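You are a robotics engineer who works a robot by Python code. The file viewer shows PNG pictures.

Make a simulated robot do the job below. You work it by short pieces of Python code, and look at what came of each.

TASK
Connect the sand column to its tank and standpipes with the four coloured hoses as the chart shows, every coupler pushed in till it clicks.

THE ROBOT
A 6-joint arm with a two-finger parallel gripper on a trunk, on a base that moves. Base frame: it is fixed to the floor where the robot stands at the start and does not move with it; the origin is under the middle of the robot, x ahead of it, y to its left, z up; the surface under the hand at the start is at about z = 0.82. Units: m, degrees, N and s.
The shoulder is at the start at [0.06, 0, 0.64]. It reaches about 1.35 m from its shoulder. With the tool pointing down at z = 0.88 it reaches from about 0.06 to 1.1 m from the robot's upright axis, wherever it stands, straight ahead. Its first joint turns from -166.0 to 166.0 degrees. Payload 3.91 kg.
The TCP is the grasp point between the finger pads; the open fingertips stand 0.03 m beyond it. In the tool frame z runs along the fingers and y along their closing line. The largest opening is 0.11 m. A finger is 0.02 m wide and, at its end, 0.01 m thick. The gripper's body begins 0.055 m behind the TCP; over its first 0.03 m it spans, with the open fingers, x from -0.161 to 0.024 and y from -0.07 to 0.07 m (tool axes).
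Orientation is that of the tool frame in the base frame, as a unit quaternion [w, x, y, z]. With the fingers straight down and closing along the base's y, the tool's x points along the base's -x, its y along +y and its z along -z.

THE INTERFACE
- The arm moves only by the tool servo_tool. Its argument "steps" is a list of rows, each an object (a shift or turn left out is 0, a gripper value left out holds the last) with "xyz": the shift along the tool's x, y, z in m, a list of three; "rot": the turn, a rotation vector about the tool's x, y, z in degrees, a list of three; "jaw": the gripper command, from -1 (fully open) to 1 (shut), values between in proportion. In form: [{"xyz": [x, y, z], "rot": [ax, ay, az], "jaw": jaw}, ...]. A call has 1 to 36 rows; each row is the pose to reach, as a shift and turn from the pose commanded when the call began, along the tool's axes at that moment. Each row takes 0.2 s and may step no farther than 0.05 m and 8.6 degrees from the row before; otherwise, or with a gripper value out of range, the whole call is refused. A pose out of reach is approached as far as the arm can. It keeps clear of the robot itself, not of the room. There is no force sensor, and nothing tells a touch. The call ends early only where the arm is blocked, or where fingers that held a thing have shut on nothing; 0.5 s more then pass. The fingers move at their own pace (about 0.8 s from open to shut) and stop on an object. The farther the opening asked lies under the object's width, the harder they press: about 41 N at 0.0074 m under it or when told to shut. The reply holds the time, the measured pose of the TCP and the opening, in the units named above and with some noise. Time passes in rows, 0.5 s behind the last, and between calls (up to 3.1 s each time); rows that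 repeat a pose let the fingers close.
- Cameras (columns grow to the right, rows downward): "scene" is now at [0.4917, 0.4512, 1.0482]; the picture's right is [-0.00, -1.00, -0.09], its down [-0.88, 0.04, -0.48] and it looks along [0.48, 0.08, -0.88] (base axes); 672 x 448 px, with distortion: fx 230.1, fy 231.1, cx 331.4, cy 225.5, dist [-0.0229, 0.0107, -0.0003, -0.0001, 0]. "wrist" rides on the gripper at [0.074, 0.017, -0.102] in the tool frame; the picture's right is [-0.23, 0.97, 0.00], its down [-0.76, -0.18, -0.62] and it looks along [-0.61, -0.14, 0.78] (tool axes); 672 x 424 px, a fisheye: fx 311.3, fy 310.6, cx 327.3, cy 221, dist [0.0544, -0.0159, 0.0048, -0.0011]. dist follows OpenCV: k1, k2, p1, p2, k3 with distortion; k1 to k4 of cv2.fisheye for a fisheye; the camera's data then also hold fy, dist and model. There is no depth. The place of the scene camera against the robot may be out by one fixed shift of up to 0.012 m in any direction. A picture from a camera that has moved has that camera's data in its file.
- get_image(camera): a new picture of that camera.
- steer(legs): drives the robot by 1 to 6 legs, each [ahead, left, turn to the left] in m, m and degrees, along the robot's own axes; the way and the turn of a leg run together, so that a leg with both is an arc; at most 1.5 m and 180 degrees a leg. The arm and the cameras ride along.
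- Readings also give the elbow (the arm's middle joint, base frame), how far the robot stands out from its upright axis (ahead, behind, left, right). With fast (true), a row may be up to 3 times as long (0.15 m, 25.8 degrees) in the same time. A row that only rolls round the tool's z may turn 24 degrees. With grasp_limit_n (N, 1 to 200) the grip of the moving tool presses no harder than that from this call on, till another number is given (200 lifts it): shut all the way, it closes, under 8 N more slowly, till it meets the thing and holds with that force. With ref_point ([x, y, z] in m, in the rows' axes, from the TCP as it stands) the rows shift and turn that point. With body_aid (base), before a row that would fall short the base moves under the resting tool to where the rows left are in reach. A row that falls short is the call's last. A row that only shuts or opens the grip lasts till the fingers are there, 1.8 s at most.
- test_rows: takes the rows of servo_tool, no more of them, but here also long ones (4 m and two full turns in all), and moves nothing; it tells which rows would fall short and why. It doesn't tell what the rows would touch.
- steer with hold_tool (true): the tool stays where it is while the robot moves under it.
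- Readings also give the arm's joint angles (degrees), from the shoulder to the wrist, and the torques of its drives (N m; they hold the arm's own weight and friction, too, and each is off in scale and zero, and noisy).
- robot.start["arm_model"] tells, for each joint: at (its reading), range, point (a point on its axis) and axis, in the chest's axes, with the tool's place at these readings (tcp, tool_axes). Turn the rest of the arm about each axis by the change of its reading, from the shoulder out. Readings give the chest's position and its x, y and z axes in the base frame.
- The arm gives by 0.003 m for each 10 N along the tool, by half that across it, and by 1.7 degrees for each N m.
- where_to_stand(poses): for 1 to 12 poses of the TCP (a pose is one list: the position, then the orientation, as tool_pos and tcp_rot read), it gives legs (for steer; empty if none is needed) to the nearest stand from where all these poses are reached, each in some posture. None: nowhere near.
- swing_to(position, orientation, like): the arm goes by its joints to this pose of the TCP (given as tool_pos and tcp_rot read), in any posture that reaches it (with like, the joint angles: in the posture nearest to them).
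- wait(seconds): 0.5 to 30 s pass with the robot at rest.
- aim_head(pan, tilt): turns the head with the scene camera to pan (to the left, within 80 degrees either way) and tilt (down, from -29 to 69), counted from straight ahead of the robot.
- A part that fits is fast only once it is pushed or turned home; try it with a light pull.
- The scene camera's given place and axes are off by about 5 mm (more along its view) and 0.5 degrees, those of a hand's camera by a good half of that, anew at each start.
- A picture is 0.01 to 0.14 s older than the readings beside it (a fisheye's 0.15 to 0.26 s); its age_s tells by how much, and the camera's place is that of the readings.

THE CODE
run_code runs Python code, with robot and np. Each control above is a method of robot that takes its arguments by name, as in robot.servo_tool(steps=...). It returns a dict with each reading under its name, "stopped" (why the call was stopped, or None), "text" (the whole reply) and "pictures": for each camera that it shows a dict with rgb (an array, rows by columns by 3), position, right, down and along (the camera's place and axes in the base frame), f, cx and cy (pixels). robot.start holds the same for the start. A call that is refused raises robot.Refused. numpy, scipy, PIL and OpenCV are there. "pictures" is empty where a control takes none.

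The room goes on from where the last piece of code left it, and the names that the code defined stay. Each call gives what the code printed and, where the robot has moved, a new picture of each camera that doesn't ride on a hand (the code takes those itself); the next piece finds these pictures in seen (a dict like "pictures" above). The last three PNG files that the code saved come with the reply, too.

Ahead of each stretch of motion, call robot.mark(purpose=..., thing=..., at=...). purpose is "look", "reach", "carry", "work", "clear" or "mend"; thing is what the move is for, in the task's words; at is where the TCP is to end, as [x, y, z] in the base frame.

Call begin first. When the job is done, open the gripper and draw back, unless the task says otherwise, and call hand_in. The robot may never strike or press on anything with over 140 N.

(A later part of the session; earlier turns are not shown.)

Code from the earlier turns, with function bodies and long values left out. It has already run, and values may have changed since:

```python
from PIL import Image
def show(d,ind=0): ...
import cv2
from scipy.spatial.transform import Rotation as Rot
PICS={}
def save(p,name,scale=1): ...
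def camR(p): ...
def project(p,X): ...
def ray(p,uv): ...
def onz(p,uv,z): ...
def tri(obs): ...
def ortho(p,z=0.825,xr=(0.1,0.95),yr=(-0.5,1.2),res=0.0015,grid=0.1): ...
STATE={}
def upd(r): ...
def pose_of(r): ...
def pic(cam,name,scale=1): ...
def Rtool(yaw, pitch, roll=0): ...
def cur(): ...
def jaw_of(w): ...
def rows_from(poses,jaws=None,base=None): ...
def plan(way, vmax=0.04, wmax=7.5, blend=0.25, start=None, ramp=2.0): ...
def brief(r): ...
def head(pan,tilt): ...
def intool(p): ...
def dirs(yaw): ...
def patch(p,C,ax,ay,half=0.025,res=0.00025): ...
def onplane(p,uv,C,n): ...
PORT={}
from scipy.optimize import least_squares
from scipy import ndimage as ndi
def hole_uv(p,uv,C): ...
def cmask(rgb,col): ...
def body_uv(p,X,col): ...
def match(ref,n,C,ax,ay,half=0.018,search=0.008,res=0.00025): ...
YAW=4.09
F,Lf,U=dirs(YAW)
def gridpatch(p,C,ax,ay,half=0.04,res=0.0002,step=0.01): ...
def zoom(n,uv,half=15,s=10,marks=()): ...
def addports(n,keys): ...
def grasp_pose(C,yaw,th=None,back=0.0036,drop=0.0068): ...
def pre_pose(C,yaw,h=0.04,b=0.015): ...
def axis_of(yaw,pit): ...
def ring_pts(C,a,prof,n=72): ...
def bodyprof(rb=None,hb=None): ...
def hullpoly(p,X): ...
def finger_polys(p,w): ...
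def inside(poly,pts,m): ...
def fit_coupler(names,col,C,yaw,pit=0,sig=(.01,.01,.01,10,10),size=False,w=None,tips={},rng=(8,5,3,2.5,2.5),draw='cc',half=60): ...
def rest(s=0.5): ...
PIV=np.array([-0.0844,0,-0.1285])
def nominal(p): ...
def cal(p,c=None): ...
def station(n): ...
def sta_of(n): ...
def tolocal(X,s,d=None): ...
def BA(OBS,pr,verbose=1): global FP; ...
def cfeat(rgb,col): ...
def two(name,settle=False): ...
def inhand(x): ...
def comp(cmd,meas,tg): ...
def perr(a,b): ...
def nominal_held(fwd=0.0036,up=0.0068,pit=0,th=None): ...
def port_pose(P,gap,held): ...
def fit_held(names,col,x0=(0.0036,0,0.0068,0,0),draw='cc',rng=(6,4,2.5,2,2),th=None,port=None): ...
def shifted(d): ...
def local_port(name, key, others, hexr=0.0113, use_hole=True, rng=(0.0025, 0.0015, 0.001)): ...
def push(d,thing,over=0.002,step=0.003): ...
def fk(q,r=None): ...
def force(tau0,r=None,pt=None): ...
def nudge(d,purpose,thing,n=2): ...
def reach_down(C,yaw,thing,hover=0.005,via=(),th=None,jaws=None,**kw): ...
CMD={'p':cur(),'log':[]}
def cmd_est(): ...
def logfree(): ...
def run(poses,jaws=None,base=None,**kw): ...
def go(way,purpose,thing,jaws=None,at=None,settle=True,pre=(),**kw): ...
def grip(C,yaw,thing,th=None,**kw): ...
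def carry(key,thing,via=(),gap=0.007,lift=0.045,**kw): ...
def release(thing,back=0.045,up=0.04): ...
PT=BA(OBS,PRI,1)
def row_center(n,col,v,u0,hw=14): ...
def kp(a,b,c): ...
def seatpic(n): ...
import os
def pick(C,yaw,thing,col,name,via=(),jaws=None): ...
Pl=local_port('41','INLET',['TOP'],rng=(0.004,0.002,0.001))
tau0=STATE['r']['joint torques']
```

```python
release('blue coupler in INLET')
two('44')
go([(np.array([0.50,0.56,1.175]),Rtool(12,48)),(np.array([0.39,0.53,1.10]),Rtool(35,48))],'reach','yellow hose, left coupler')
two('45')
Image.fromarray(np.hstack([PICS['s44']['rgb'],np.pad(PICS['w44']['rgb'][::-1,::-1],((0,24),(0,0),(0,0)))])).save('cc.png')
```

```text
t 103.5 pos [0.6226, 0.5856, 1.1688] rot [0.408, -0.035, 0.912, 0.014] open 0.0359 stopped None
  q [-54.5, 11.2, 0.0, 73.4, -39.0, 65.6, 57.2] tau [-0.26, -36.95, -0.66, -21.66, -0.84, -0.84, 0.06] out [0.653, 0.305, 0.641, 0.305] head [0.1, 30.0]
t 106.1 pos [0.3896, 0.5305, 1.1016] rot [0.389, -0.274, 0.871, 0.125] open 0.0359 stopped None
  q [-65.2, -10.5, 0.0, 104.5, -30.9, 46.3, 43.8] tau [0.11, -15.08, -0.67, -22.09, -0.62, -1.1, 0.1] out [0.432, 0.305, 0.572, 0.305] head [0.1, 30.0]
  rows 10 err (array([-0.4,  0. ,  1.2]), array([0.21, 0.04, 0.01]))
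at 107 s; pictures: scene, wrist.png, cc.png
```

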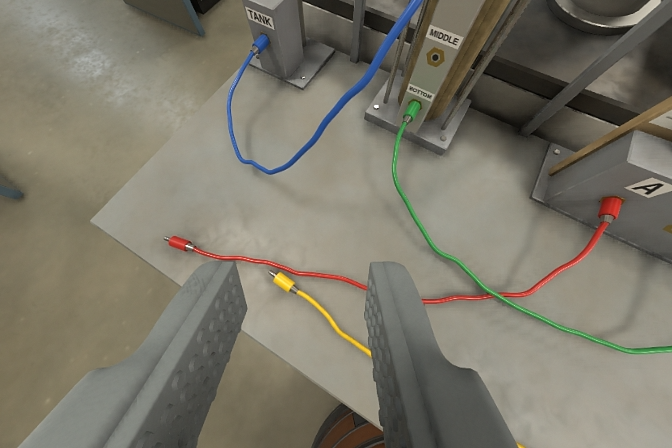

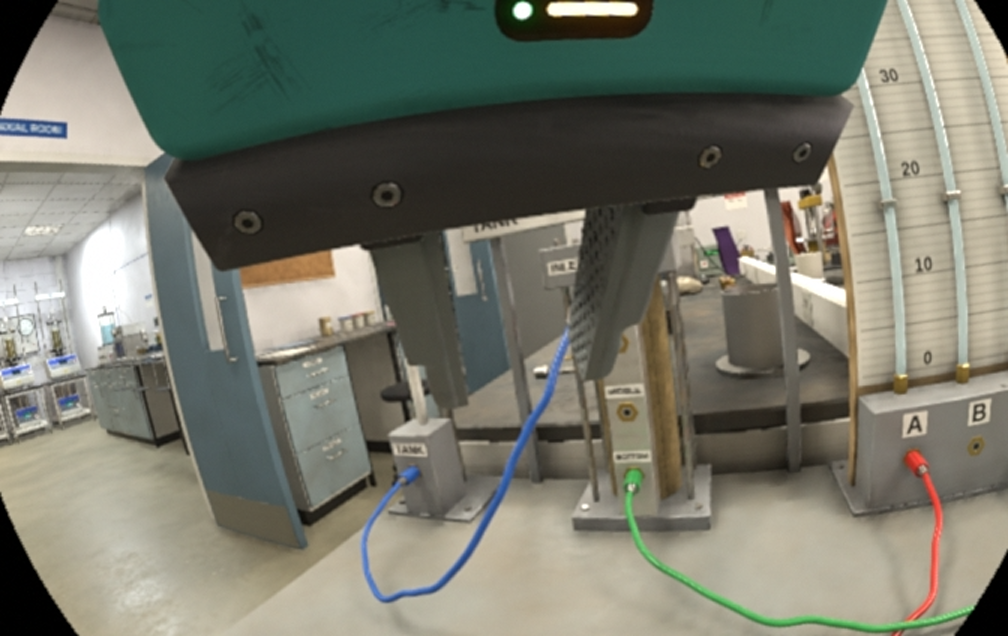

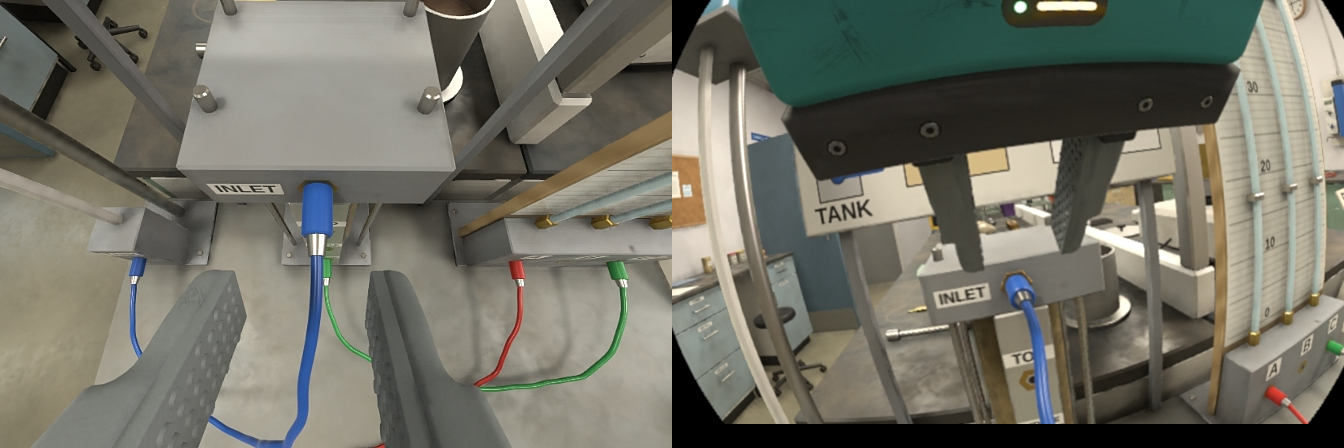

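```python
from scipy.interpolate import CubicSpline
from scipy.spatial import cKDTree
def ridge(n,col):
    fe=cfeat(PICS[n]['rgb'],col); m=fe>{'blue':50,'red':70,'green':35,'yellow':75}[col]
    d=cv2.GaussianBlur(cv2.distanceTransform(ndi.binary_closing(m,iterations=2).astype(np.uint8),cv2.DIST_L2,5),(0,0),1.0)
    r=(((d>=np.roll(d,1,0))&(d>=np.roll(d,-1,0)))|((d>=np.roll(d,1,1))&(d>=np.roll(d,-1,1))))&m&(d>0.6)
    v,u=np.nonzero(r); return np.c_[u,v].astype(float)
def fit_hose(col,names,ctrl,N=16):
    ctrl=np.array(ctrl); s=np.r_[0,np.cumsum(np.linalg.norm(np.diff(ctrl,axis=0),axis=1))]; X=CubicSpline(s,ctrl)(np.linspace(0,s[-1],N))
    P=[cal(n) for n in names]; RP=[ridge(n,col) for n in names]; t=np.linspace(0,N-1,300); B=CubicSpline(np.arange(N),np.eye(N))(t)
    for thr in(60,40,25,15,8,6,6):
        A=[]
        for p,rp in zip(P,RP):
            uv=project(p,B@X); d,i=cKDTree(uv).query(rp); ok=(d<thr)&(i>0)&(i<299); tg=np.gradient(uv,axis=0); nr=np.c_[tg[:,1],-tg[:,0]]; nr/=np.linalg.norm(nr,axis=1)[:,None]+1e-9
            A.append((i[ok],rp[ok],nr[i[ok]]))
        def res(x):
            Y=np.vstack([X[0],x.reshape(-1,3),X[-1]]); Z=B@Y; L=np.linalg.norm(np.diff(Y,axis=0),axis=1)
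            return np.r_[np.concatenate([((project(p,Z[i])-rp)*nr).sum(1)/3 for p,(i,rp,nr) in zip(P,A) if len(i)]),np.diff(Y,3,axis=0).ravel()/0.01,np.diff(L)/0.001]
        X[1:-1]=least_squares(res,X[1:-1].ravel(),x_scale=0.01,max_nfev=6).x.reshape(-1,3)
    Z=B@X; ims=[]
    for p in P:
        im=p['rgb'].copy()
        for q in project(p,Z[::4]): 
            if abs(q).max()<2000: cv2.circle(im,(int(round(q[0])),int(round(q[1]))),1,(255,0,255),-1)
        ims.append(np.pad(im,((0,448-im.shape[0]),(0,0),(0,0))))
    if len(ims)%2: ims.append(ims[0]*0)
    Image.fromarray(np.vstack([np.hstack(ims[i:i+2]) for i in range(0,len(ims),2)])).save('cc.png')
    print(X.round(3).tolist(),'length',np.linalg.norm(np.diff(Z,axis=0),axis=1).sum()); return Z
PORT['INLET']=np.array([0.6993,0.5905,1.1105]); PORT['TANK']=np.array([0.6798,0.8593,0.8908])
PORT['TOP']=np.array([0.6992,0.5904,1.0303]); PORT['MIDDLE']=np.array([0.6991,0.5904,0.9601])
BLUE=fit_hose('blue',['s44','w44','s45','w45'],[PORT['INLET']-F*0.036,(0.58,0.59,1.08),(0.53,0.62,0.98),(0.49,0.72,0.85),(0.55,0.83,0.86),PORT['TANK']-F*0.036])
x=fit_coupler(['s45'],'yellow',np.array([0.3925,0.603,0.828]),92,sig=(.01,.01,.0003,10,1),rng=(4,3,2.5,2.5),half=40,draw=None)
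Image.fromarray(ortho(cal('s45'),0.824,(0.3,0.5),(0.45,0.8),0.0004,0.02)).save('fit.png')
```

```text
[[0.663, 0.588, 1.11], [0.628, 0.588, 1.1], [0.599, 0.591, 1.076], [0.569, 0.594, 1.052], [0.546, 0.606, 1.022], [0.53, 0.623, 0.991], [0.513, 0.638, 0.958], [0.5, 0.659, 0.926], [0.492, 0.686, 0.897], [0.493, 0.721, 0.877], [0.495, 0.757, 0.86], [0.512, 0.793, 0.855], [0.537, 0.822, 0.862], [0.568, 0.844, 0.873], [0.606, 0.854, 0.88], [0.644, 0.857, 0.891]] length 0.5929751911706236
fit yellow [0.3915 0.6034 0.828 ] yaw 90.7 pitch -0.0  sd [0.0004 0.0008 0.0003 2.8634 0.9995] n [31] cost 2.0
at 107 s; pictures: cc.png, fit.png
```

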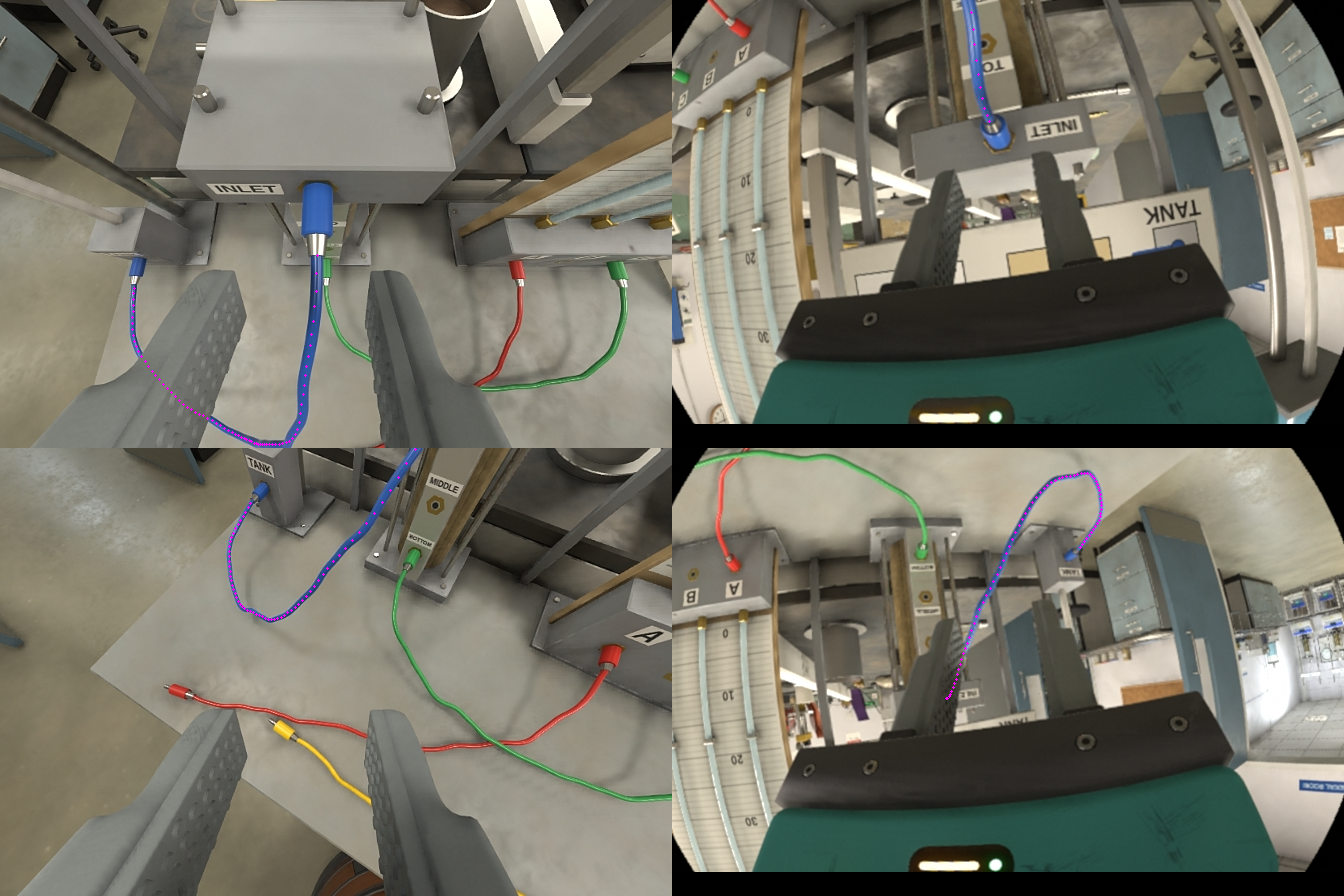

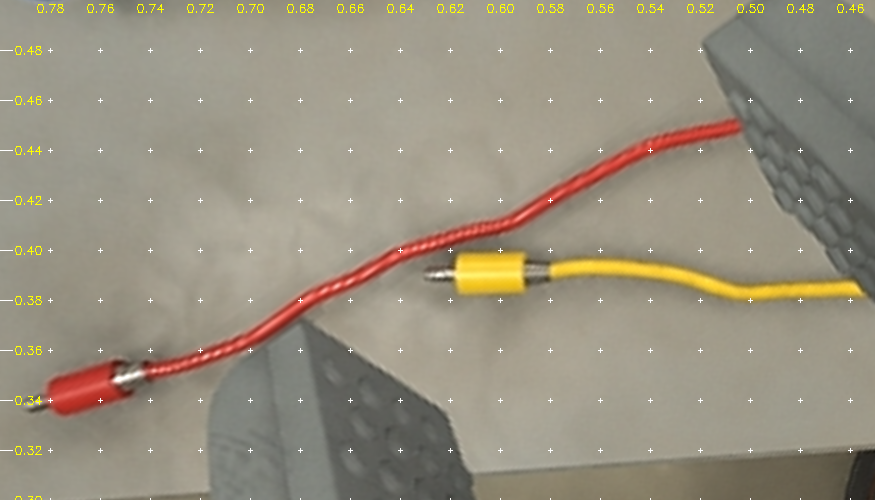

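```python
def boxd(X,lo,hi):
    lo,hi=np.array(lo),np.array(hi); q=np.abs(X-(lo+hi)/2)-(hi-lo)/2; return np.linalg.norm(np.maximum(q,0),axis=1)+np.minimum(q.max(1),0)
def hand_clear(pose,pts,w=0.036):
    t,R=pose; X=(pts-t)@R; a=np.radians(30); H=(X-PIV)@np.array([[np.sin(a),0,np.cos(a)],[0,1,0],[-np.cos(a),0,np.sin(a)]]).T
    D={'fing':boxd(X,(-.01,-w/2-.018,-.055),(.01,w/2+.018,.03)),'body':boxd(X,(-.028,-.06,-.14),(.028,.06,-.055)),
       'wrist':np.linalg.norm(X-np.c_[np.zeros((len(X),2)),np.clip(X[:,2],-.21,-.14)],axis=1)-0.05,
       'cam':np.linalg.norm(X-[0.08,0.018,-0.11],axis=1)-0.028,'head':boxd(H,(-.03,-.058,-.02),(.085,.058,.046))}
    k=min(D,key=lambda k:D[k].min()); return round((D[k].min()-0.004)*1000),k
def port_pose(P,gap,held,roll=0):
    c,a=held; th=np.degrees(np.arctan2(a[2],-a[0])); R=Rtool(YAW,th,roll)
    return np.asarray(P)-F*gap-R@(c+a*0.027),R
def plug_pts(k): return np.vstack([ring_pts(PORT[k],-F,[(s,0.004)],8) for s in np.linspace(0,0.036,7)])
OBST=np.vstack([BLUE,plug_pts('INLET')])
for k in('MIDDLE','TOP'):
    for roll in(30,40,50,60,70,80):
        print(k,roll,[hand_clear(port_pose(PORT[k],g,nominal_held(),roll),OBST) for g in(-0.014,0.007,0.02)])
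print(Rtool(4,48,60)[:,2])
way=[(np.array([0.385,0.53,1.01]),Rtool(70,48)),(np.array([0.392,0.54,0.925]),Rtool(91,48))]
print([hand_clear(p,OBST) for p in plan(way)])
go(way,'reach','yellow hose, left coupler',jaws=jaw_of(0.026))
two('46')
x=fit_coupler(['s46','w46'],'yellow',np.array([0.392,0.603,0.828]),91,sig=(.01,.01,.001,10,2),rng=(6,4,3,2.5,2.5),half=40)
Image.fromarray(gridpatch(cal('s46'),np.r_[x[:2],0.8235],-dirs(x[3])[1],-dirs(x[3])[0],0.05,0.00015)).save('fit.png'); os.remove('wrist.png')
```

```text
MIDDLE 30 [(-6, 'body'), (-8, 'body'), (-9, 'body')]
MIDDLE 40 [(7, 'body'), (3, 'body'), (1, 'body')]
MIDDLE 50 [(19, 'cam'), (14, 'body'), (11, 'body')]
MIDDLE 60 [(25, 'cam'), (25, 'body'), (21, 'body')]
MIDDLE 70 [(32, 'cam'), (35, 'body'), (31, 'body')]
MIDDLE 80 [(38, 'cam'), (44, 'cam'), (43, 'body')]
TOP 30 [(-8, 'body'), (-8, 'fing'), (-9, 'fing')]
TOP 40 [(-3, 'body'), (0, 'fing'), (-3, 'fing')]
TOP 50 [(2, 'body'), (7, 'fing'), (4, 'fing')]
TOP 60 [(10, 'body'), (15, 'fing'), (10, 'fing')]
TOP 70 [(18, 'body'), (22, 'fing'), (16, 'fing')]
TOP 80 [(25, 'cam'), (28, 'fing'), (22, 'fing')]
[ 0.7009  0.6299 -0.3346]
[(149, 'fing'), (143, 'fing'), (136, 'fing'), (130, 'fing'), (126, 'fing'), (121, 'fing'), (113, 'head'), (101, 'head'), (94, 'head'), (92, 'head')]
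t 109.1 pos [0.3916, 0.541, 0.9229] rot [-0.286, 0.65, -0.641, -0.291] open 0.0262 stopped None
  q [-49.4, -5.6, 0.0, 118.7, 51.4, 39.2, -74.7] tau [-0.15, -19.11, -0.7, -21.13, 0.63, -0.51, 0.02] out [0.463, 0.305, 0.57, 0.305] head [0.1, 30.0]
  rows 10 err (array([-0.4,  0.8, -2.3]), array([ 0.06,  0.18, -0.21]))
fit yellow [0.3914 0.6022 0.8278] yaw 90.7 pitch -0.3  sd [0.0001 0.0004 0.0005 0.6776 1.5738] n [69, 53] cost 11.8
at 110 s; pictures: scene, cc.png, fit.png
```

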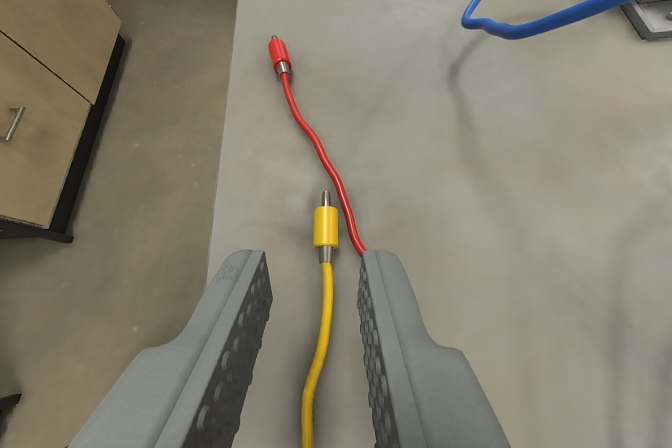

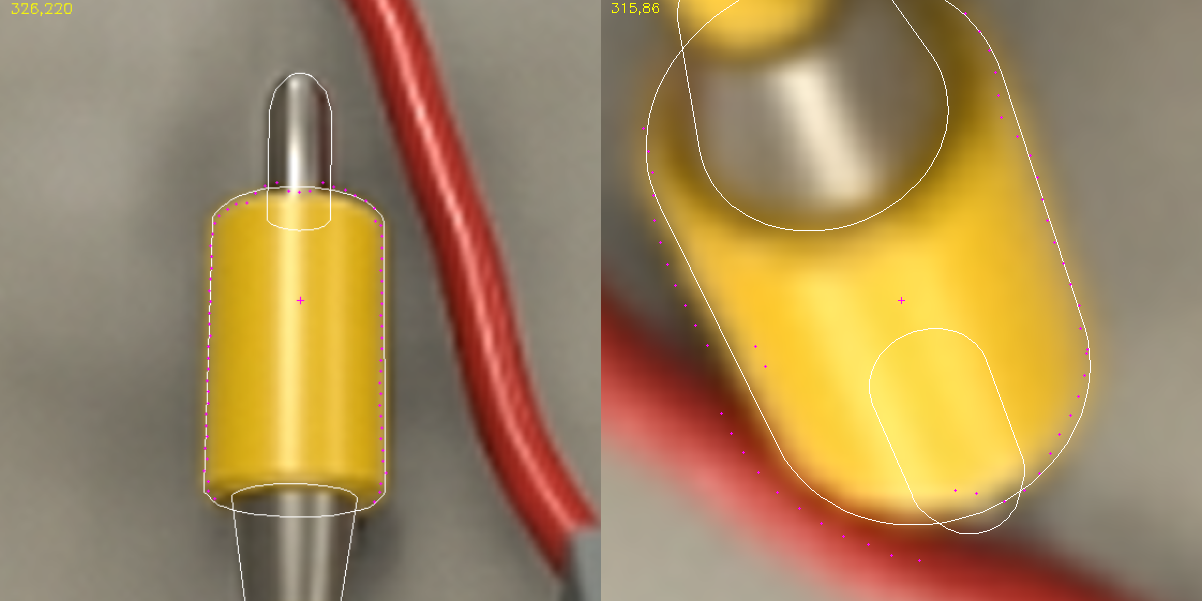

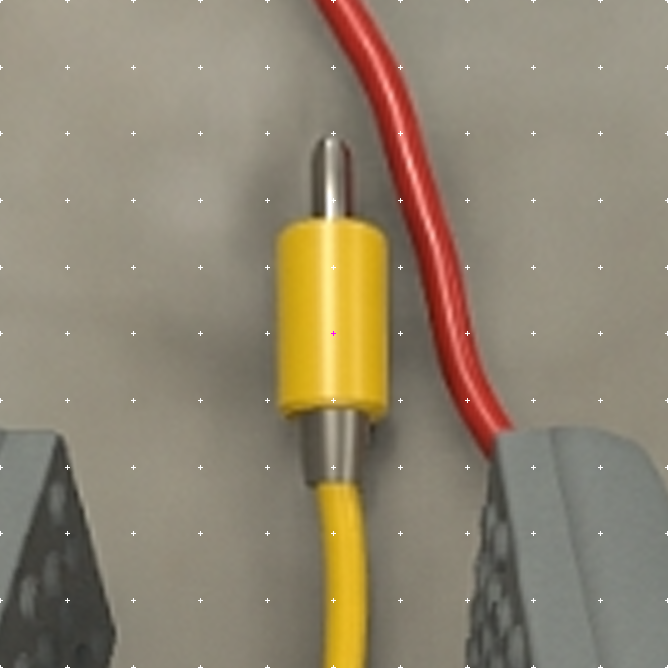

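```python
C=np.array([0.3914,0.602,0.8278]); yaw=90.7; g=grasp_pose(C,yaw); f,l,_=dirs(yaw)
first=plan([kp(-33,0,25),kp(-27,0,-4.5)],start=cmd_est(),vmax=0.022,ramp=2)
go([kp(-17,-1.5,-5.3),kp(-4.6,0,-5.5)],'reach','yellow hose, left coupler',pre=[(p,None) for p in first],at=g[0],vmax=0.009,ramp=1.2)
brief(STATE['r'])
two('47')
x=fit_coupler(['s47','w47'],'yellow',C,yaw,rng=(8,5,3,2.5,2.5),half=75); inhand(x)
```

```text
t 112.0 pos [0.3919, 0.5803, 0.8495] rot [-0.286, 0.65, -0.642, -0.29] open 0.0262 stopped None
  q [-52.0, 0.2, 0.0, 120.9, 59.7, 32.8, -83.5] tau [-0.06, -25.01, -0.85, -20.77, 0.58, -0.32, 0.18] out [0.458, 0.305, 0.609, 0.305] head [0.1, 30.0]
  rows 10 err (array([ 0.3, -1.8,  0.1]), array([0.06, 0.18, 0.09]))
t 112.5 pos [0.3919, 0.58, 0.8499] rot [-0.285, 0.65, -0.642, -0.291] open 0.0262 stopped None
  q [-52.0, 0.1, 0.0, 120.9, 59.7, 32.8, -83.5] tau [-0.78, -25.18, -0.48, -20.2, 0.61, -0.41, 0.07] out [0.458, 0.305, 0.609, 0.305] head [0.1, 30.0]
fit yellow [0.3917 0.6019 0.8273] yaw 90.7 pitch -0.7  sd [0.     0.0001 0.0001 0.2501 0.7036] n [181, 58] cost 20.6
centre from pad corner fwd,left,up (mm) [ 6.3 -0.1  4.8] yaw,pitch in hand [-0.1 -0.8]
at 113 s; pictures: scene, wrist.png, cc.png
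```

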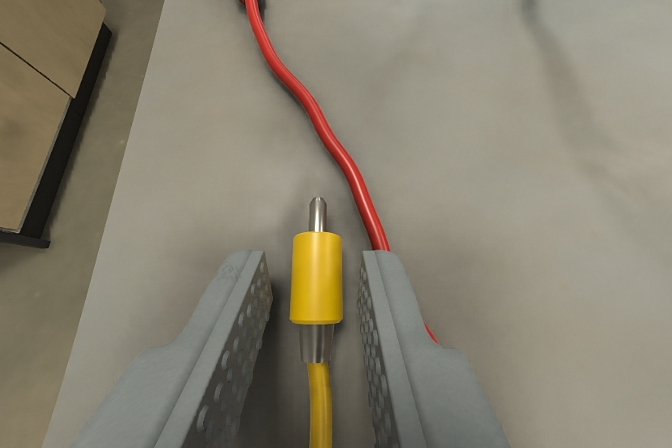

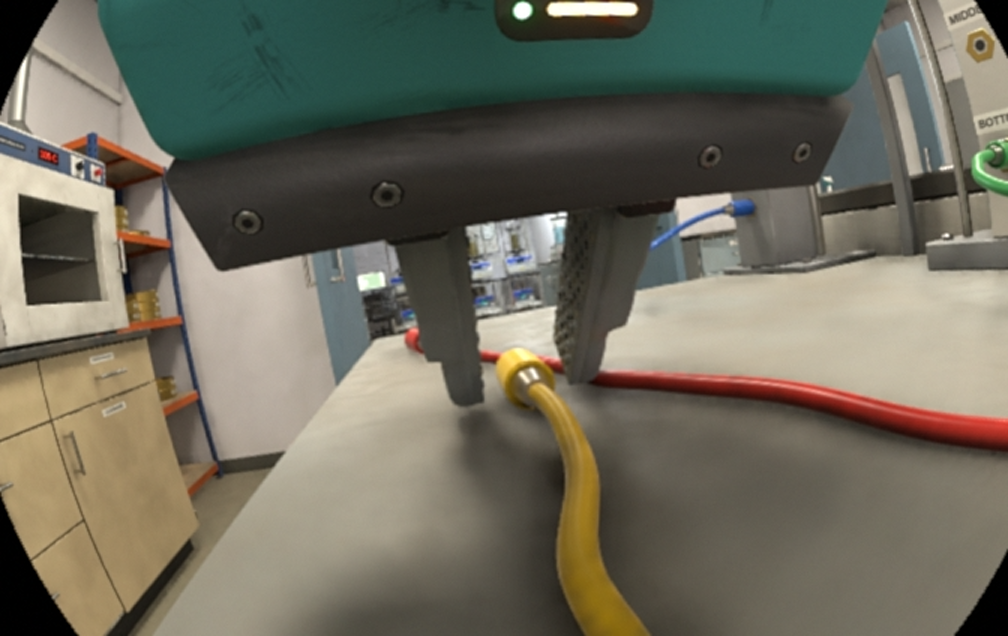

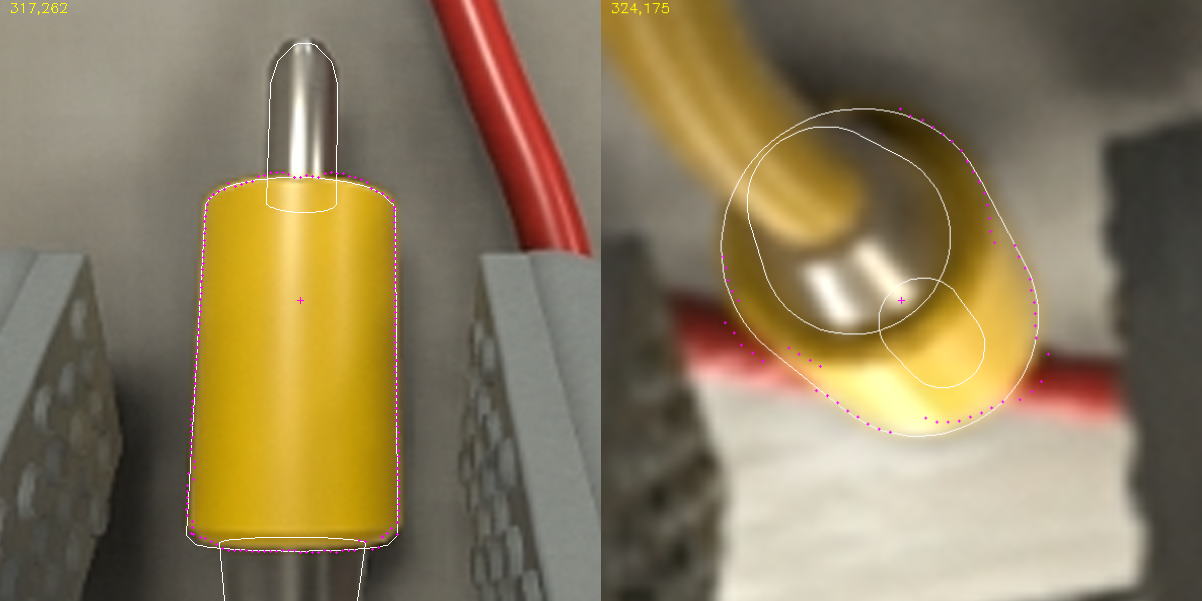

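```python
g=grasp_pose(np.array([0.3917,0.6019,0.8275]),90.7,back=0.0048)
robot.mark(purpose='reach',thing='yellow hose, left coupler',at=g[0].tolist())
run([g,g],[jaw_of(0.022),1]); print(perr(cur(),g))
two('48'); HELD,xh=fit_held(['s48','w48'],'yellow',(0.005,0,0.0063,0,0))
def ik(pose,q0):
    def res(x):
        q=np.insert(x,2,0); _,_,t,R=fk(q); return np.r_[(t-pose[0])*100,Rot.from_matrix(R@pose[1].T).as_rotvec()*30]
    return np.insert(least_squares(res,np.delete(q0,2)).x,2,0)
def check(way,pts,start=None,w=0.015,**kw):
    q=np.array(STATE['r']['joint angles'])
    for p in plan(way,start=start,**kw):
        q=ik(p,q); print(p[0].round(3),q.round(0),[hand_clear(p,o,w) for o in pts])
import shutil; shutil.copy('cc.png','fit.png')
GREEN=fit_hose('green',['s44','s45','w45','s39','w39','s26'],[PORT['BOTTOM']-F*0.036,(0.6,0.55,0.865),(0.555,0.45,0.84),(0.55,0.3,0.83),(0.6,0.18,0.85),PORT['C']-F*0.036]); os.remove('cc.png')
H0=nominal_held(0.005,0.0063)
wayY=[(cur()[0]+U*0.03,cur()[1]),(np.array([0.47,0.555,0.905]),Rtool(45,48,5)),(np.array([0.55,0.55,0.95]),Rtool(12,48,38)),port_pose(PORT['MIDDLE'],0.03,H0,55),port_pose(PORT['MIDDLE'],0.007,H0,55)]
check(wayY,[OBST,GREEN],vmax=0.025)
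```

```text
t 113.2 pos [0.3916, 0.5806, 0.8494] rot [-0.288, 0.651, -0.64, -0.288] open 0.0143 stopped None
  q [-52.2, 0.1, 0.0, 121.0, 59.7, 32.3, -83.7] tau [-1.01, -21.13, -0.56, -18.94, 0.33, -0.47, 0.12] out [0.457, 0.305, 0.61, 0.305] head [0.1, 30.0]
(array([-0.3, -0.9,  1.2]), array([ 0.09, -0.36,  0.11]))
held fwd,left,up mm, pitch,yaw [ 5.9  0.5  5.  -0.4  0.1] sd [0.08 0.1  0.2  0.96 0.42] n [115, 35] cost 11.1
[[0.663, 0.588, 0.89], [0.606, 0.567, 0.875], [0.569, 0.522, 0.865], [0.549, 0.471, 0.85], [0.546, 0.419, 0.843], [0.541, 0.373, 0.836], [0.547, 0.33, 0.83], [0.552, 0.29, 0.83], [0.561, 0.254, 0.831], [0.566, 0.223, 0.843], [0.583, 0.199, 0.853], [0.603, 0.178, 0.858], [0.627, 0.167, 0.863], [0.65, 0.159, 0.869], [0.673, 0.154, 0.872], [0.695, 0.154, 0.879]] length 0.5946311980104395
[0.392 0.581 0.856] [-52.   0.   0. 121.  59.  32. -83.] [(64, 'head'), (103, 'body')]
[0.392 0.58  0.873] [-52.  -0.   0. 119.  57.  33. -80.] [(64, 'head'), (107, 'body')]
[0.401 0.577 0.883] [-52.  -1.   0. 119.  54.  30. -73.] [(58, 'head'), (105, 'body')]
[0.414 0.573 0.887] [-52.  -2.   0. 119.  50.  26. -64.] [(54, 'head'), (101, 'body')]
[0.426 0.569 0.891] [-53.  -2.   0. 119.  43.  21. -52.] [(55, 'head'), (98, 'body')]
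[0.439 0.565 0.895] [-53.  -3.   0. 119.  33.  18. -36.] [(60, 'head'), (97, 'body')]
[0.451 0.562 0.899] [-54.  -3.   0. 119.  20.  16. -18.] [(61, 'head'), (93, 'fing')]
[0.464 0.559 0.905] [-54.  -2.   0. 118.   7.  15.   0.] [(58, 'head'), (80, 'fing')]
[0.476 0.556 0.91 ] [-53.  -2.   0. 118.  -4.  14.  17.] [(52, 'head'), (69, 'fing')]
[0.489 0.555 0.916] [-53.  -2.   0. 117. -13.  14.  32.] [(43, 'head'), (59, 'fing')]
[0.501 0.553 0.923] [-53.  -2.   0. 116. -19.  13.  45.] [(34, 'head'), (52, 'fing')]
[0.514 0.552 0.93 ] [-52.  -1.   0. 116. -24.  12.  57.] [(25, 'head'), (47, 'fing')]
[0.527 0.551 0.937] [-51.  -1.   0. 115. -31.  12.  69.] [(23, 'head'), (44, 'fing')]
[0.54  0.551 0.944] [-51.  -0.   0. 114. -37.  11.  82.] [(29, 'head'), (42, 'fing')]
[0.557 0.553 0.951] [-50.   0.   0. 113. -44.  10.  95.] [(37, 'head'), (42, 'fing')]
[0.576 0.556 0.958] [-49.   1.   0. 112. -54.   8. 109.] [(35, 'body'), (43, 'fing')]
[0.599 0.562 0.965] [-48.   3.   0. 111. -71.   7. 131.] [(22, 'body'), (46, 'fing')]
[0.622 0.567 0.971] [-47.   4.   0. 109. -96.   6. 160.] [(13, 'body'), (47, 'fing')]
[0.64  0.569 0.972] [ -46.    6.    0.  108. -100.    5.  164.] [(18, 'body'), (43, 'fing')]
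[0.646 0.569 0.972] [ -45.    6.    0.  107. -100.    4.  164.] [(20, 'body'), (43, 'fing')]
at 113 s; pictures: scene, wrist.png, fit.png
```

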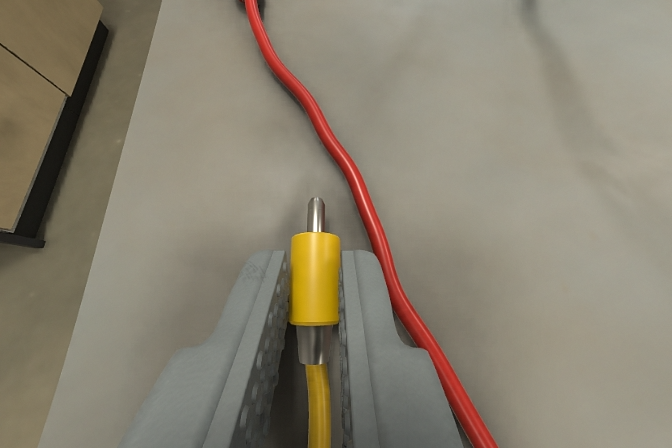

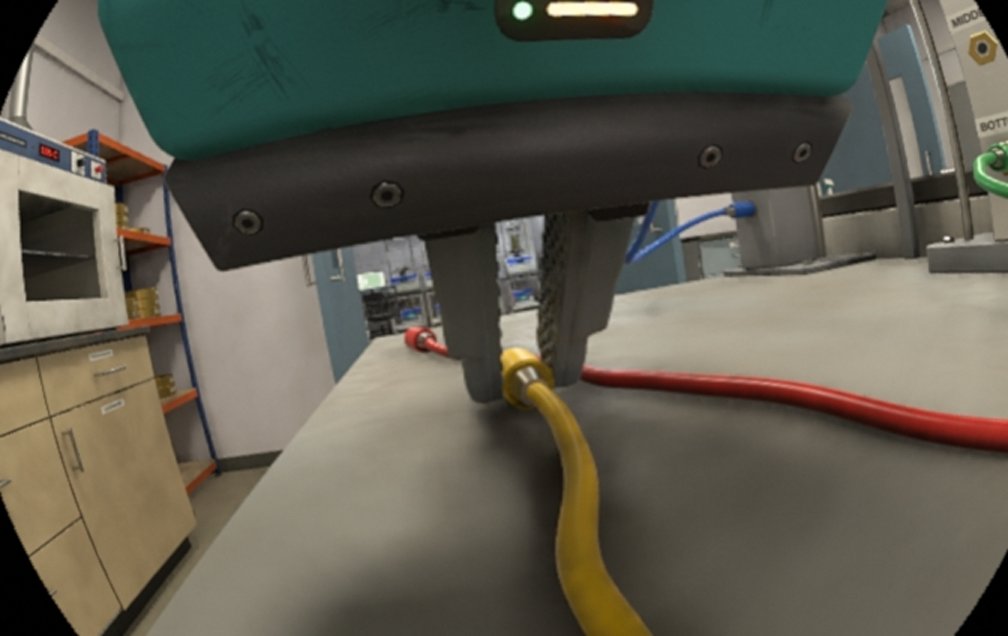

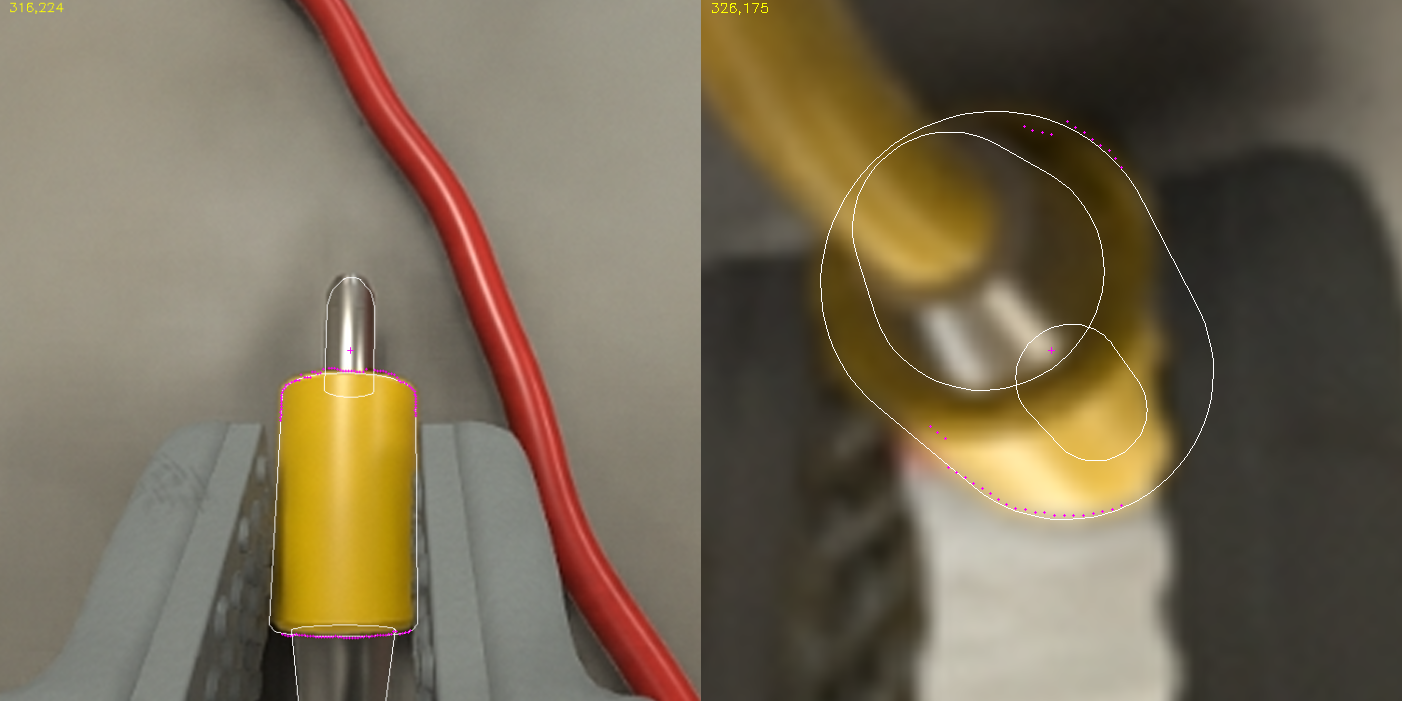

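```python
ims=[]
for n in('s3','w0','s46','s7'):
    p=cal(n); im=p['rgb'].copy(); t=np.linspace(0,2*np.pi,90)
    for z,c in((0,(255,0,255)),(0.35,(0,255,255))):
        for q in project(p,np.c_[-0.04+0.305*np.cos(t),0.30+0.305*np.sin(t),np.full(90,z)]):
            if abs(q).max()<2000: cv2.circle(im,(int(q[0]),int(q[1])),1,c,-1)
    ims.append(np.pad(im,((0,448-im.shape[0]),(0,0),(0,0))))
Image.fromarray(np.vstack([np.hstack(ims[:2]),np.hstack(ims[2:])])).save('cc.png')
HELD=nominal_held(0.0059,0.0051)
W1=(np.array([0.43,0.57,0.90]),Rtool(72,48))
real=STATE['r']; fake=dict(real); fake['chest position']=(np.array(real['chest position'])+[-0.04,0.30,0]).tolist(); STATE['r']=fake
wayY=[(np.array([0.485,0.55,0.92]),Rtool(45,48,15)),(np.array([0.555,0.55,0.95]),Rtool(15,48,42)),port_pose(PORT['MIDDLE'],0.03,HELD,55),port_pose(PORT['MIDDLE'],0.007,HELD,55)]
try: check(wayY,[OBST,GREEN],start=W1,vmax=0.025); print(ik(port_pose(PORT['TOP'],0,HELD,70),np.array([-20,0,0,110,80,30,-30.])))
finally: STATE['r']=real
```

```text
[0.433 0.569 0.901] [-19. -17.   0. 132.  55.  46. -84.] [(51, 'head'), (100, 'body')]
[0.443 0.565 0.905] [-18. -17.   0. 131.  55.  45. -79.] [(54, 'head'), (96, 'body')]
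[0.455 0.561 0.909] [-18. -17.   0. 131.  55.  43. -73.] [(57, 'head'), (92, 'fing')]
[0.468 0.557 0.914] [-17. -17.   0. 130.  55.  41. -66.] [(55, 'head'), (80, 'fing')]
[0.481 0.553 0.919] [-17. -16.   0. 130.  56.  40. -60.] [(50, 'head'), (69, 'fing')]
[0.493 0.551 0.924] [-17. -16.   0. 129.  57.  38. -55.] [(42, 'head'), (60, 'fing')]
[0.506 0.55  0.929] [-16. -15.   0. 129.  59.  36. -50.] [(34, 'head'), (53, 'fing')]
[0.518 0.55  0.934] [-16. -15.   0. 128.  62.  34. -46.] [(27, 'head'), (48, 'fing')]
[0.531 0.55  0.94 ] [-16. -14.   0. 128.  65.  32. -42.] [(27, 'head'), (44, 'fing')]
[0.544 0.55  0.945] [-16. -14.   0. 127.  68.  30. -38.] [(34, 'head'), (42, 'fing')]
[0.559 0.552 0.951] [-16. -13.   0. 126.  72.  27. -35.] [(42, 'head'), (41, 'fing')]
[0.578 0.556 0.958] [-17. -11.   0. 125.  77.  25. -34.] [(39, 'body'), (43, 'fing')]
[0.6   0.561 0.965] [-17. -10.   0. 124.  83.  23. -35.] [(24, 'body'), (47, 'fing')]
[0.622 0.566 0.972] [-17.  -8.   0. 122.  89.  22. -36.] [(14, 'body'), (48, 'fing')]
[0.639 0.568 0.973] [-17.  -6.   0. 121.  90.  22. -37.] [(18, 'body'), (44, 'fing')]
[0.645 0.568 0.973] [-17.  -6.   0. 120.  90.  22. -37.] [(20, 'body'), (44, 'fing')]
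[-14.489   -6.6151   0.     117.3166  99.9236  29.4535 -33.9668]
at 113 s; pictures: cc.png
```

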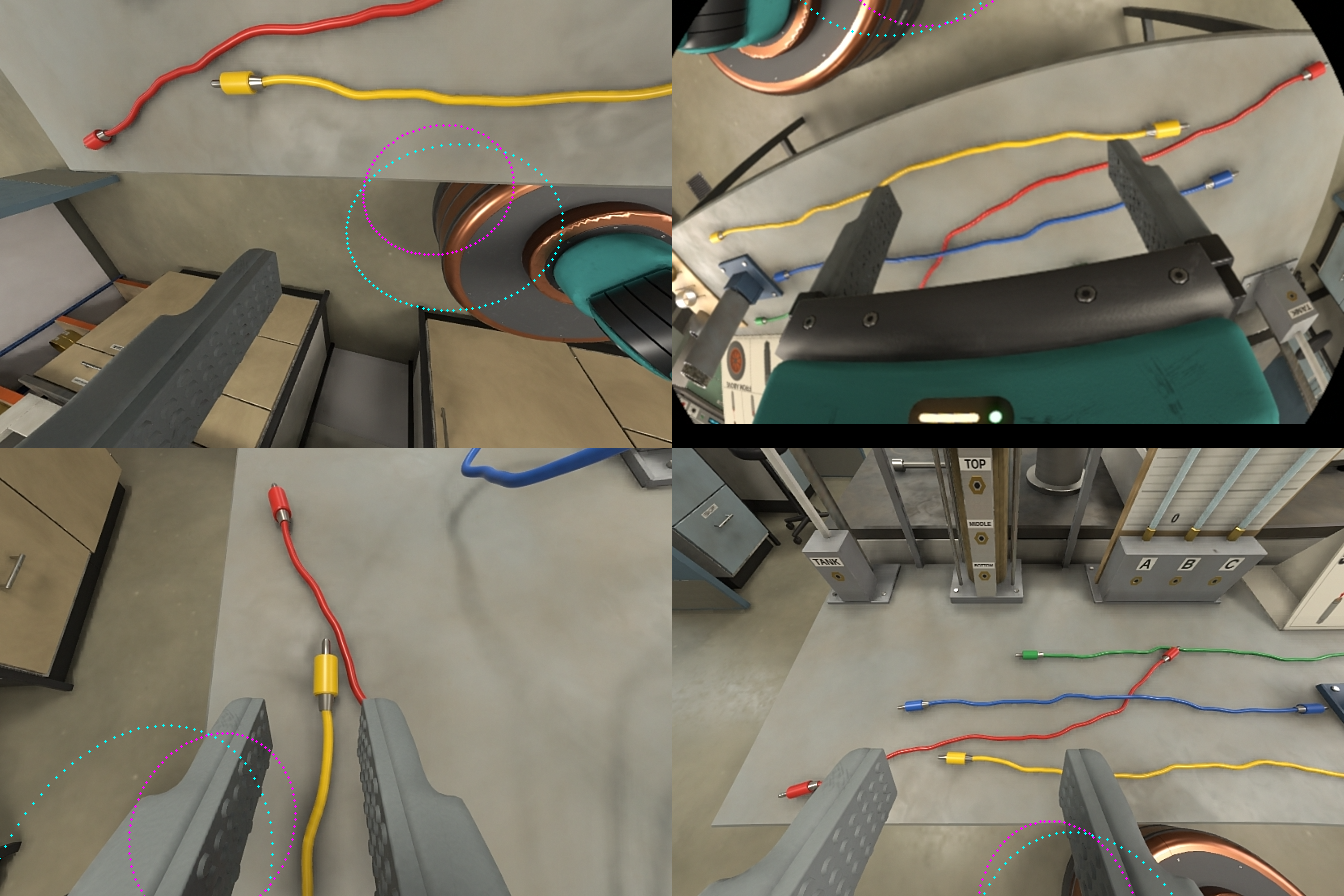

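```python
print('table foot',onz(cal('w0'),(452,10),0.02),'cabinet',onz(cal('s3'),(329,308),0))
go([(cur()[0]+U*0.025,cur()[1]),W1],'carry','yellow hose, left coupler to MIDDLE',vmax=0.025,at=wayY[-1][0])
two('49')
r=upd(robot.steer(legs=[[-0.04,0.30,0]],hold_tool=True)); brief(r); print(r['robot x, y, heading'],r['chest axes'])
two('50',True)
for n in('w49','w50'):
    p=cal(n); uv=project(p,PORT['MIDDLE'])[0]; print(n,uv,hole_uv(p,uv,PORT['MIDDLE']))
print(perr(cmd_est(),cur()))
Image.fromarray(np.hstack([PICS[n]['rgb'][::-1,::-1] for n in('w49','w50')])).save('cc.png'); os.remove('wrist.png')
```

```text
table foot [0.3224 0.8656 0.02  ] cabinet [-0.9268  0.7786  0.    ]
t 115.1 pos [0.4314, 0.5707, 0.8995] rot [0.329, -0.538, 0.739, 0.239] open 0.0143 stopped None
  q [-52.8, -2.7, 0.0, 118.4, 39.2, 22.5, -50.2] tau [-0.61, -22.76, -0.9, -21.83, 0.28, -1.11, 0.04] out [0.476, 0.305, 0.605, 0.305] head [0.1, 30.0]
  rows 7 err (array([ 1.4,  0.7, -0.5]), array([-0.09, -0.06, -0.03]))
t 122.0 pos [0.4311, 0.5609, 0.8994] rot [0.329, -0.536, 0.74, 0.238] open 0.0143 stopped None
  q [-18.9, -17.7, 0.0, 131.8, 54.2, 47.1, -85.1] tau [-0.11, -6.67, -0.95, -21.07, 0.81, -0.32, 0.12] out [0.516, 0.305, 0.305, 0.305] head [0.1, 30.0]
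[-0.041, 0.2973, -0.1] [[1.0, -0.003, -0.0014], [0.003, 1.0, -0.0003], [0.0014, 0.0003, 1.0]]
t 122.6 pos [0.4312, 0.5607, 0.8993] rot [0.329, -0.536, 0.74, 0.238] open 0.0143 stopped None
  q [-18.9, -17.7, 0.0, 131.8, 54.1, 47.0, -85.1] tau [-0.24, -6.57, -0.39, -21.83, 0.79, -0.36, 0.04] out [0.516, 0.305, 0.305, 0.305] head [0.1, 30.0]
w49 [110.3704 324.1032] [110.926  323.0058]
w50 [119.3925 321.9243] [121.3358 321.5099]
(array([-0.9,  9.5,  0.6]), array([ 0.07, -0.02,  0.18]))
at 123 s; pictures: scene, cc.png
```

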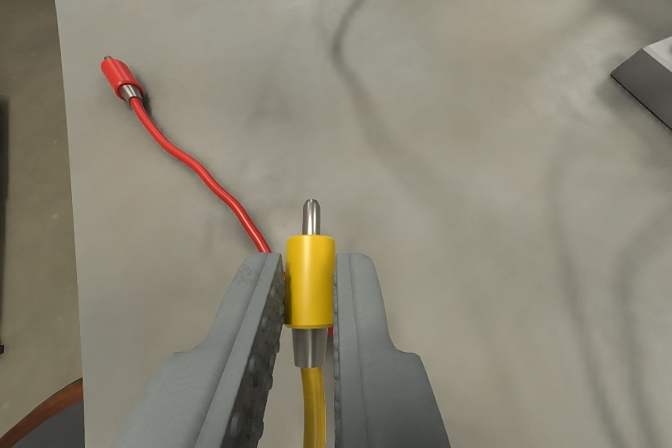

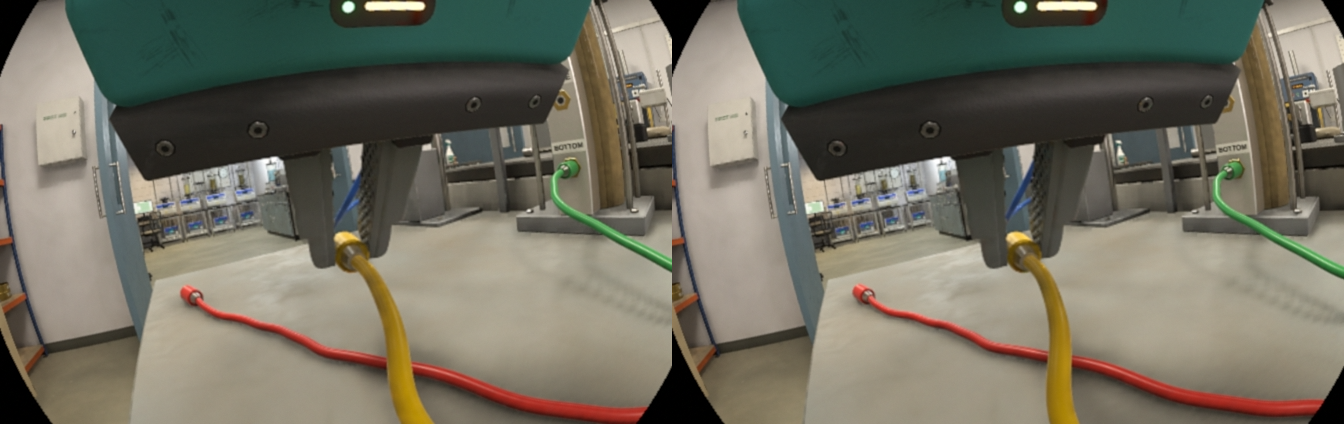

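```python
for n in('w49','w50'):
    uv,s=match('s2',n,PT['lBot'],-Lf,-U,0.014); print(n,uv-project(cal(n),PT['lBot'])[0],s)
CMD['p']=cur(); CMD['log']=[]; logfree()
wayY=[(np.array([0.485,0.548,0.92]),Rtool(45,48,15)),(np.array([0.555,0.548,0.95]),Rtool(15,48,43)),port_pose(PORT['MIDDLE'],0.032,HELD,56),port_pose(PORT['MIDDLE'],0.009,HELD,56)]
go(wayY,'carry','yellow hose, left coupler to MIDDLE',vmax=0.025); brief(STATE['r'])
two('51')
Pl=local_port('51','MIDDLE',['TOP'],rng=(0.004,0.003,0.002,0.001)); print(Pl)
HELD,xh=fit_held(['s51','w51'],'yellow',(0.0059,0,0.0051,0,0),port=Pl,rng=(3,2.5,2,1.5))
```

```text
w49 [ 0.3201 -2.0196] 0.8101778
w50 [-1.1079 -2.5024] 0.8217758
t 126.4 pos [0.643, 0.5695, 0.9729] rot [0.343, 0.159, 0.814, 0.441] open 0.0143 stopped None
  q [-17.7, -6.2, 0.0, 120.4, 91.3, 21.7, -37.5] tau [-1.0, -18.99, -0.43, -22.24, 0.43, -0.12, 0.0] out [0.715, 0.305, 0.311, 0.305] head [0.1, 30.0]
  rows 16 err (array([0. , 1.8, 0.3]), array([-0.2 , -0.05,  0.32]))
t 126.9 pos [0.6431, 0.5696, 0.9729] rot [0.343, 0.159, 0.814, 0.441] open 0.0143 stopped None
  q [-17.7, -6.2, 0.0, 120.4, 91.3, 21.7, -37.5] tau [-0.66, -19.21, -0.61, -22.02, 0.28, 0.0, -0.01] out [0.715, 0.305, 0.311, 0.305] head [0.1, 30.0]
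station err [ 2.4  0.2 -0.5  0.4  0.2 -0.1] hex resid mm mean -0.03 sd 0.21 n 42 [array([0.6, 0. ])]
[0.7015 0.5906 0.9596]
held fwd,left,up mm, pitch,yaw [ 6.   0.4  5.5 -3.9  0.1] sd [0.08 0.1  0.15 0.88 0.45] n [120, 33] cost 12.1
port from tip: ahead,left,up mm [11.3 -3.5 -0.3] axis yaw,pitch [ 3.6 -2.1]
at 127 s; pictures: scene, wrist.png, cc.png
```

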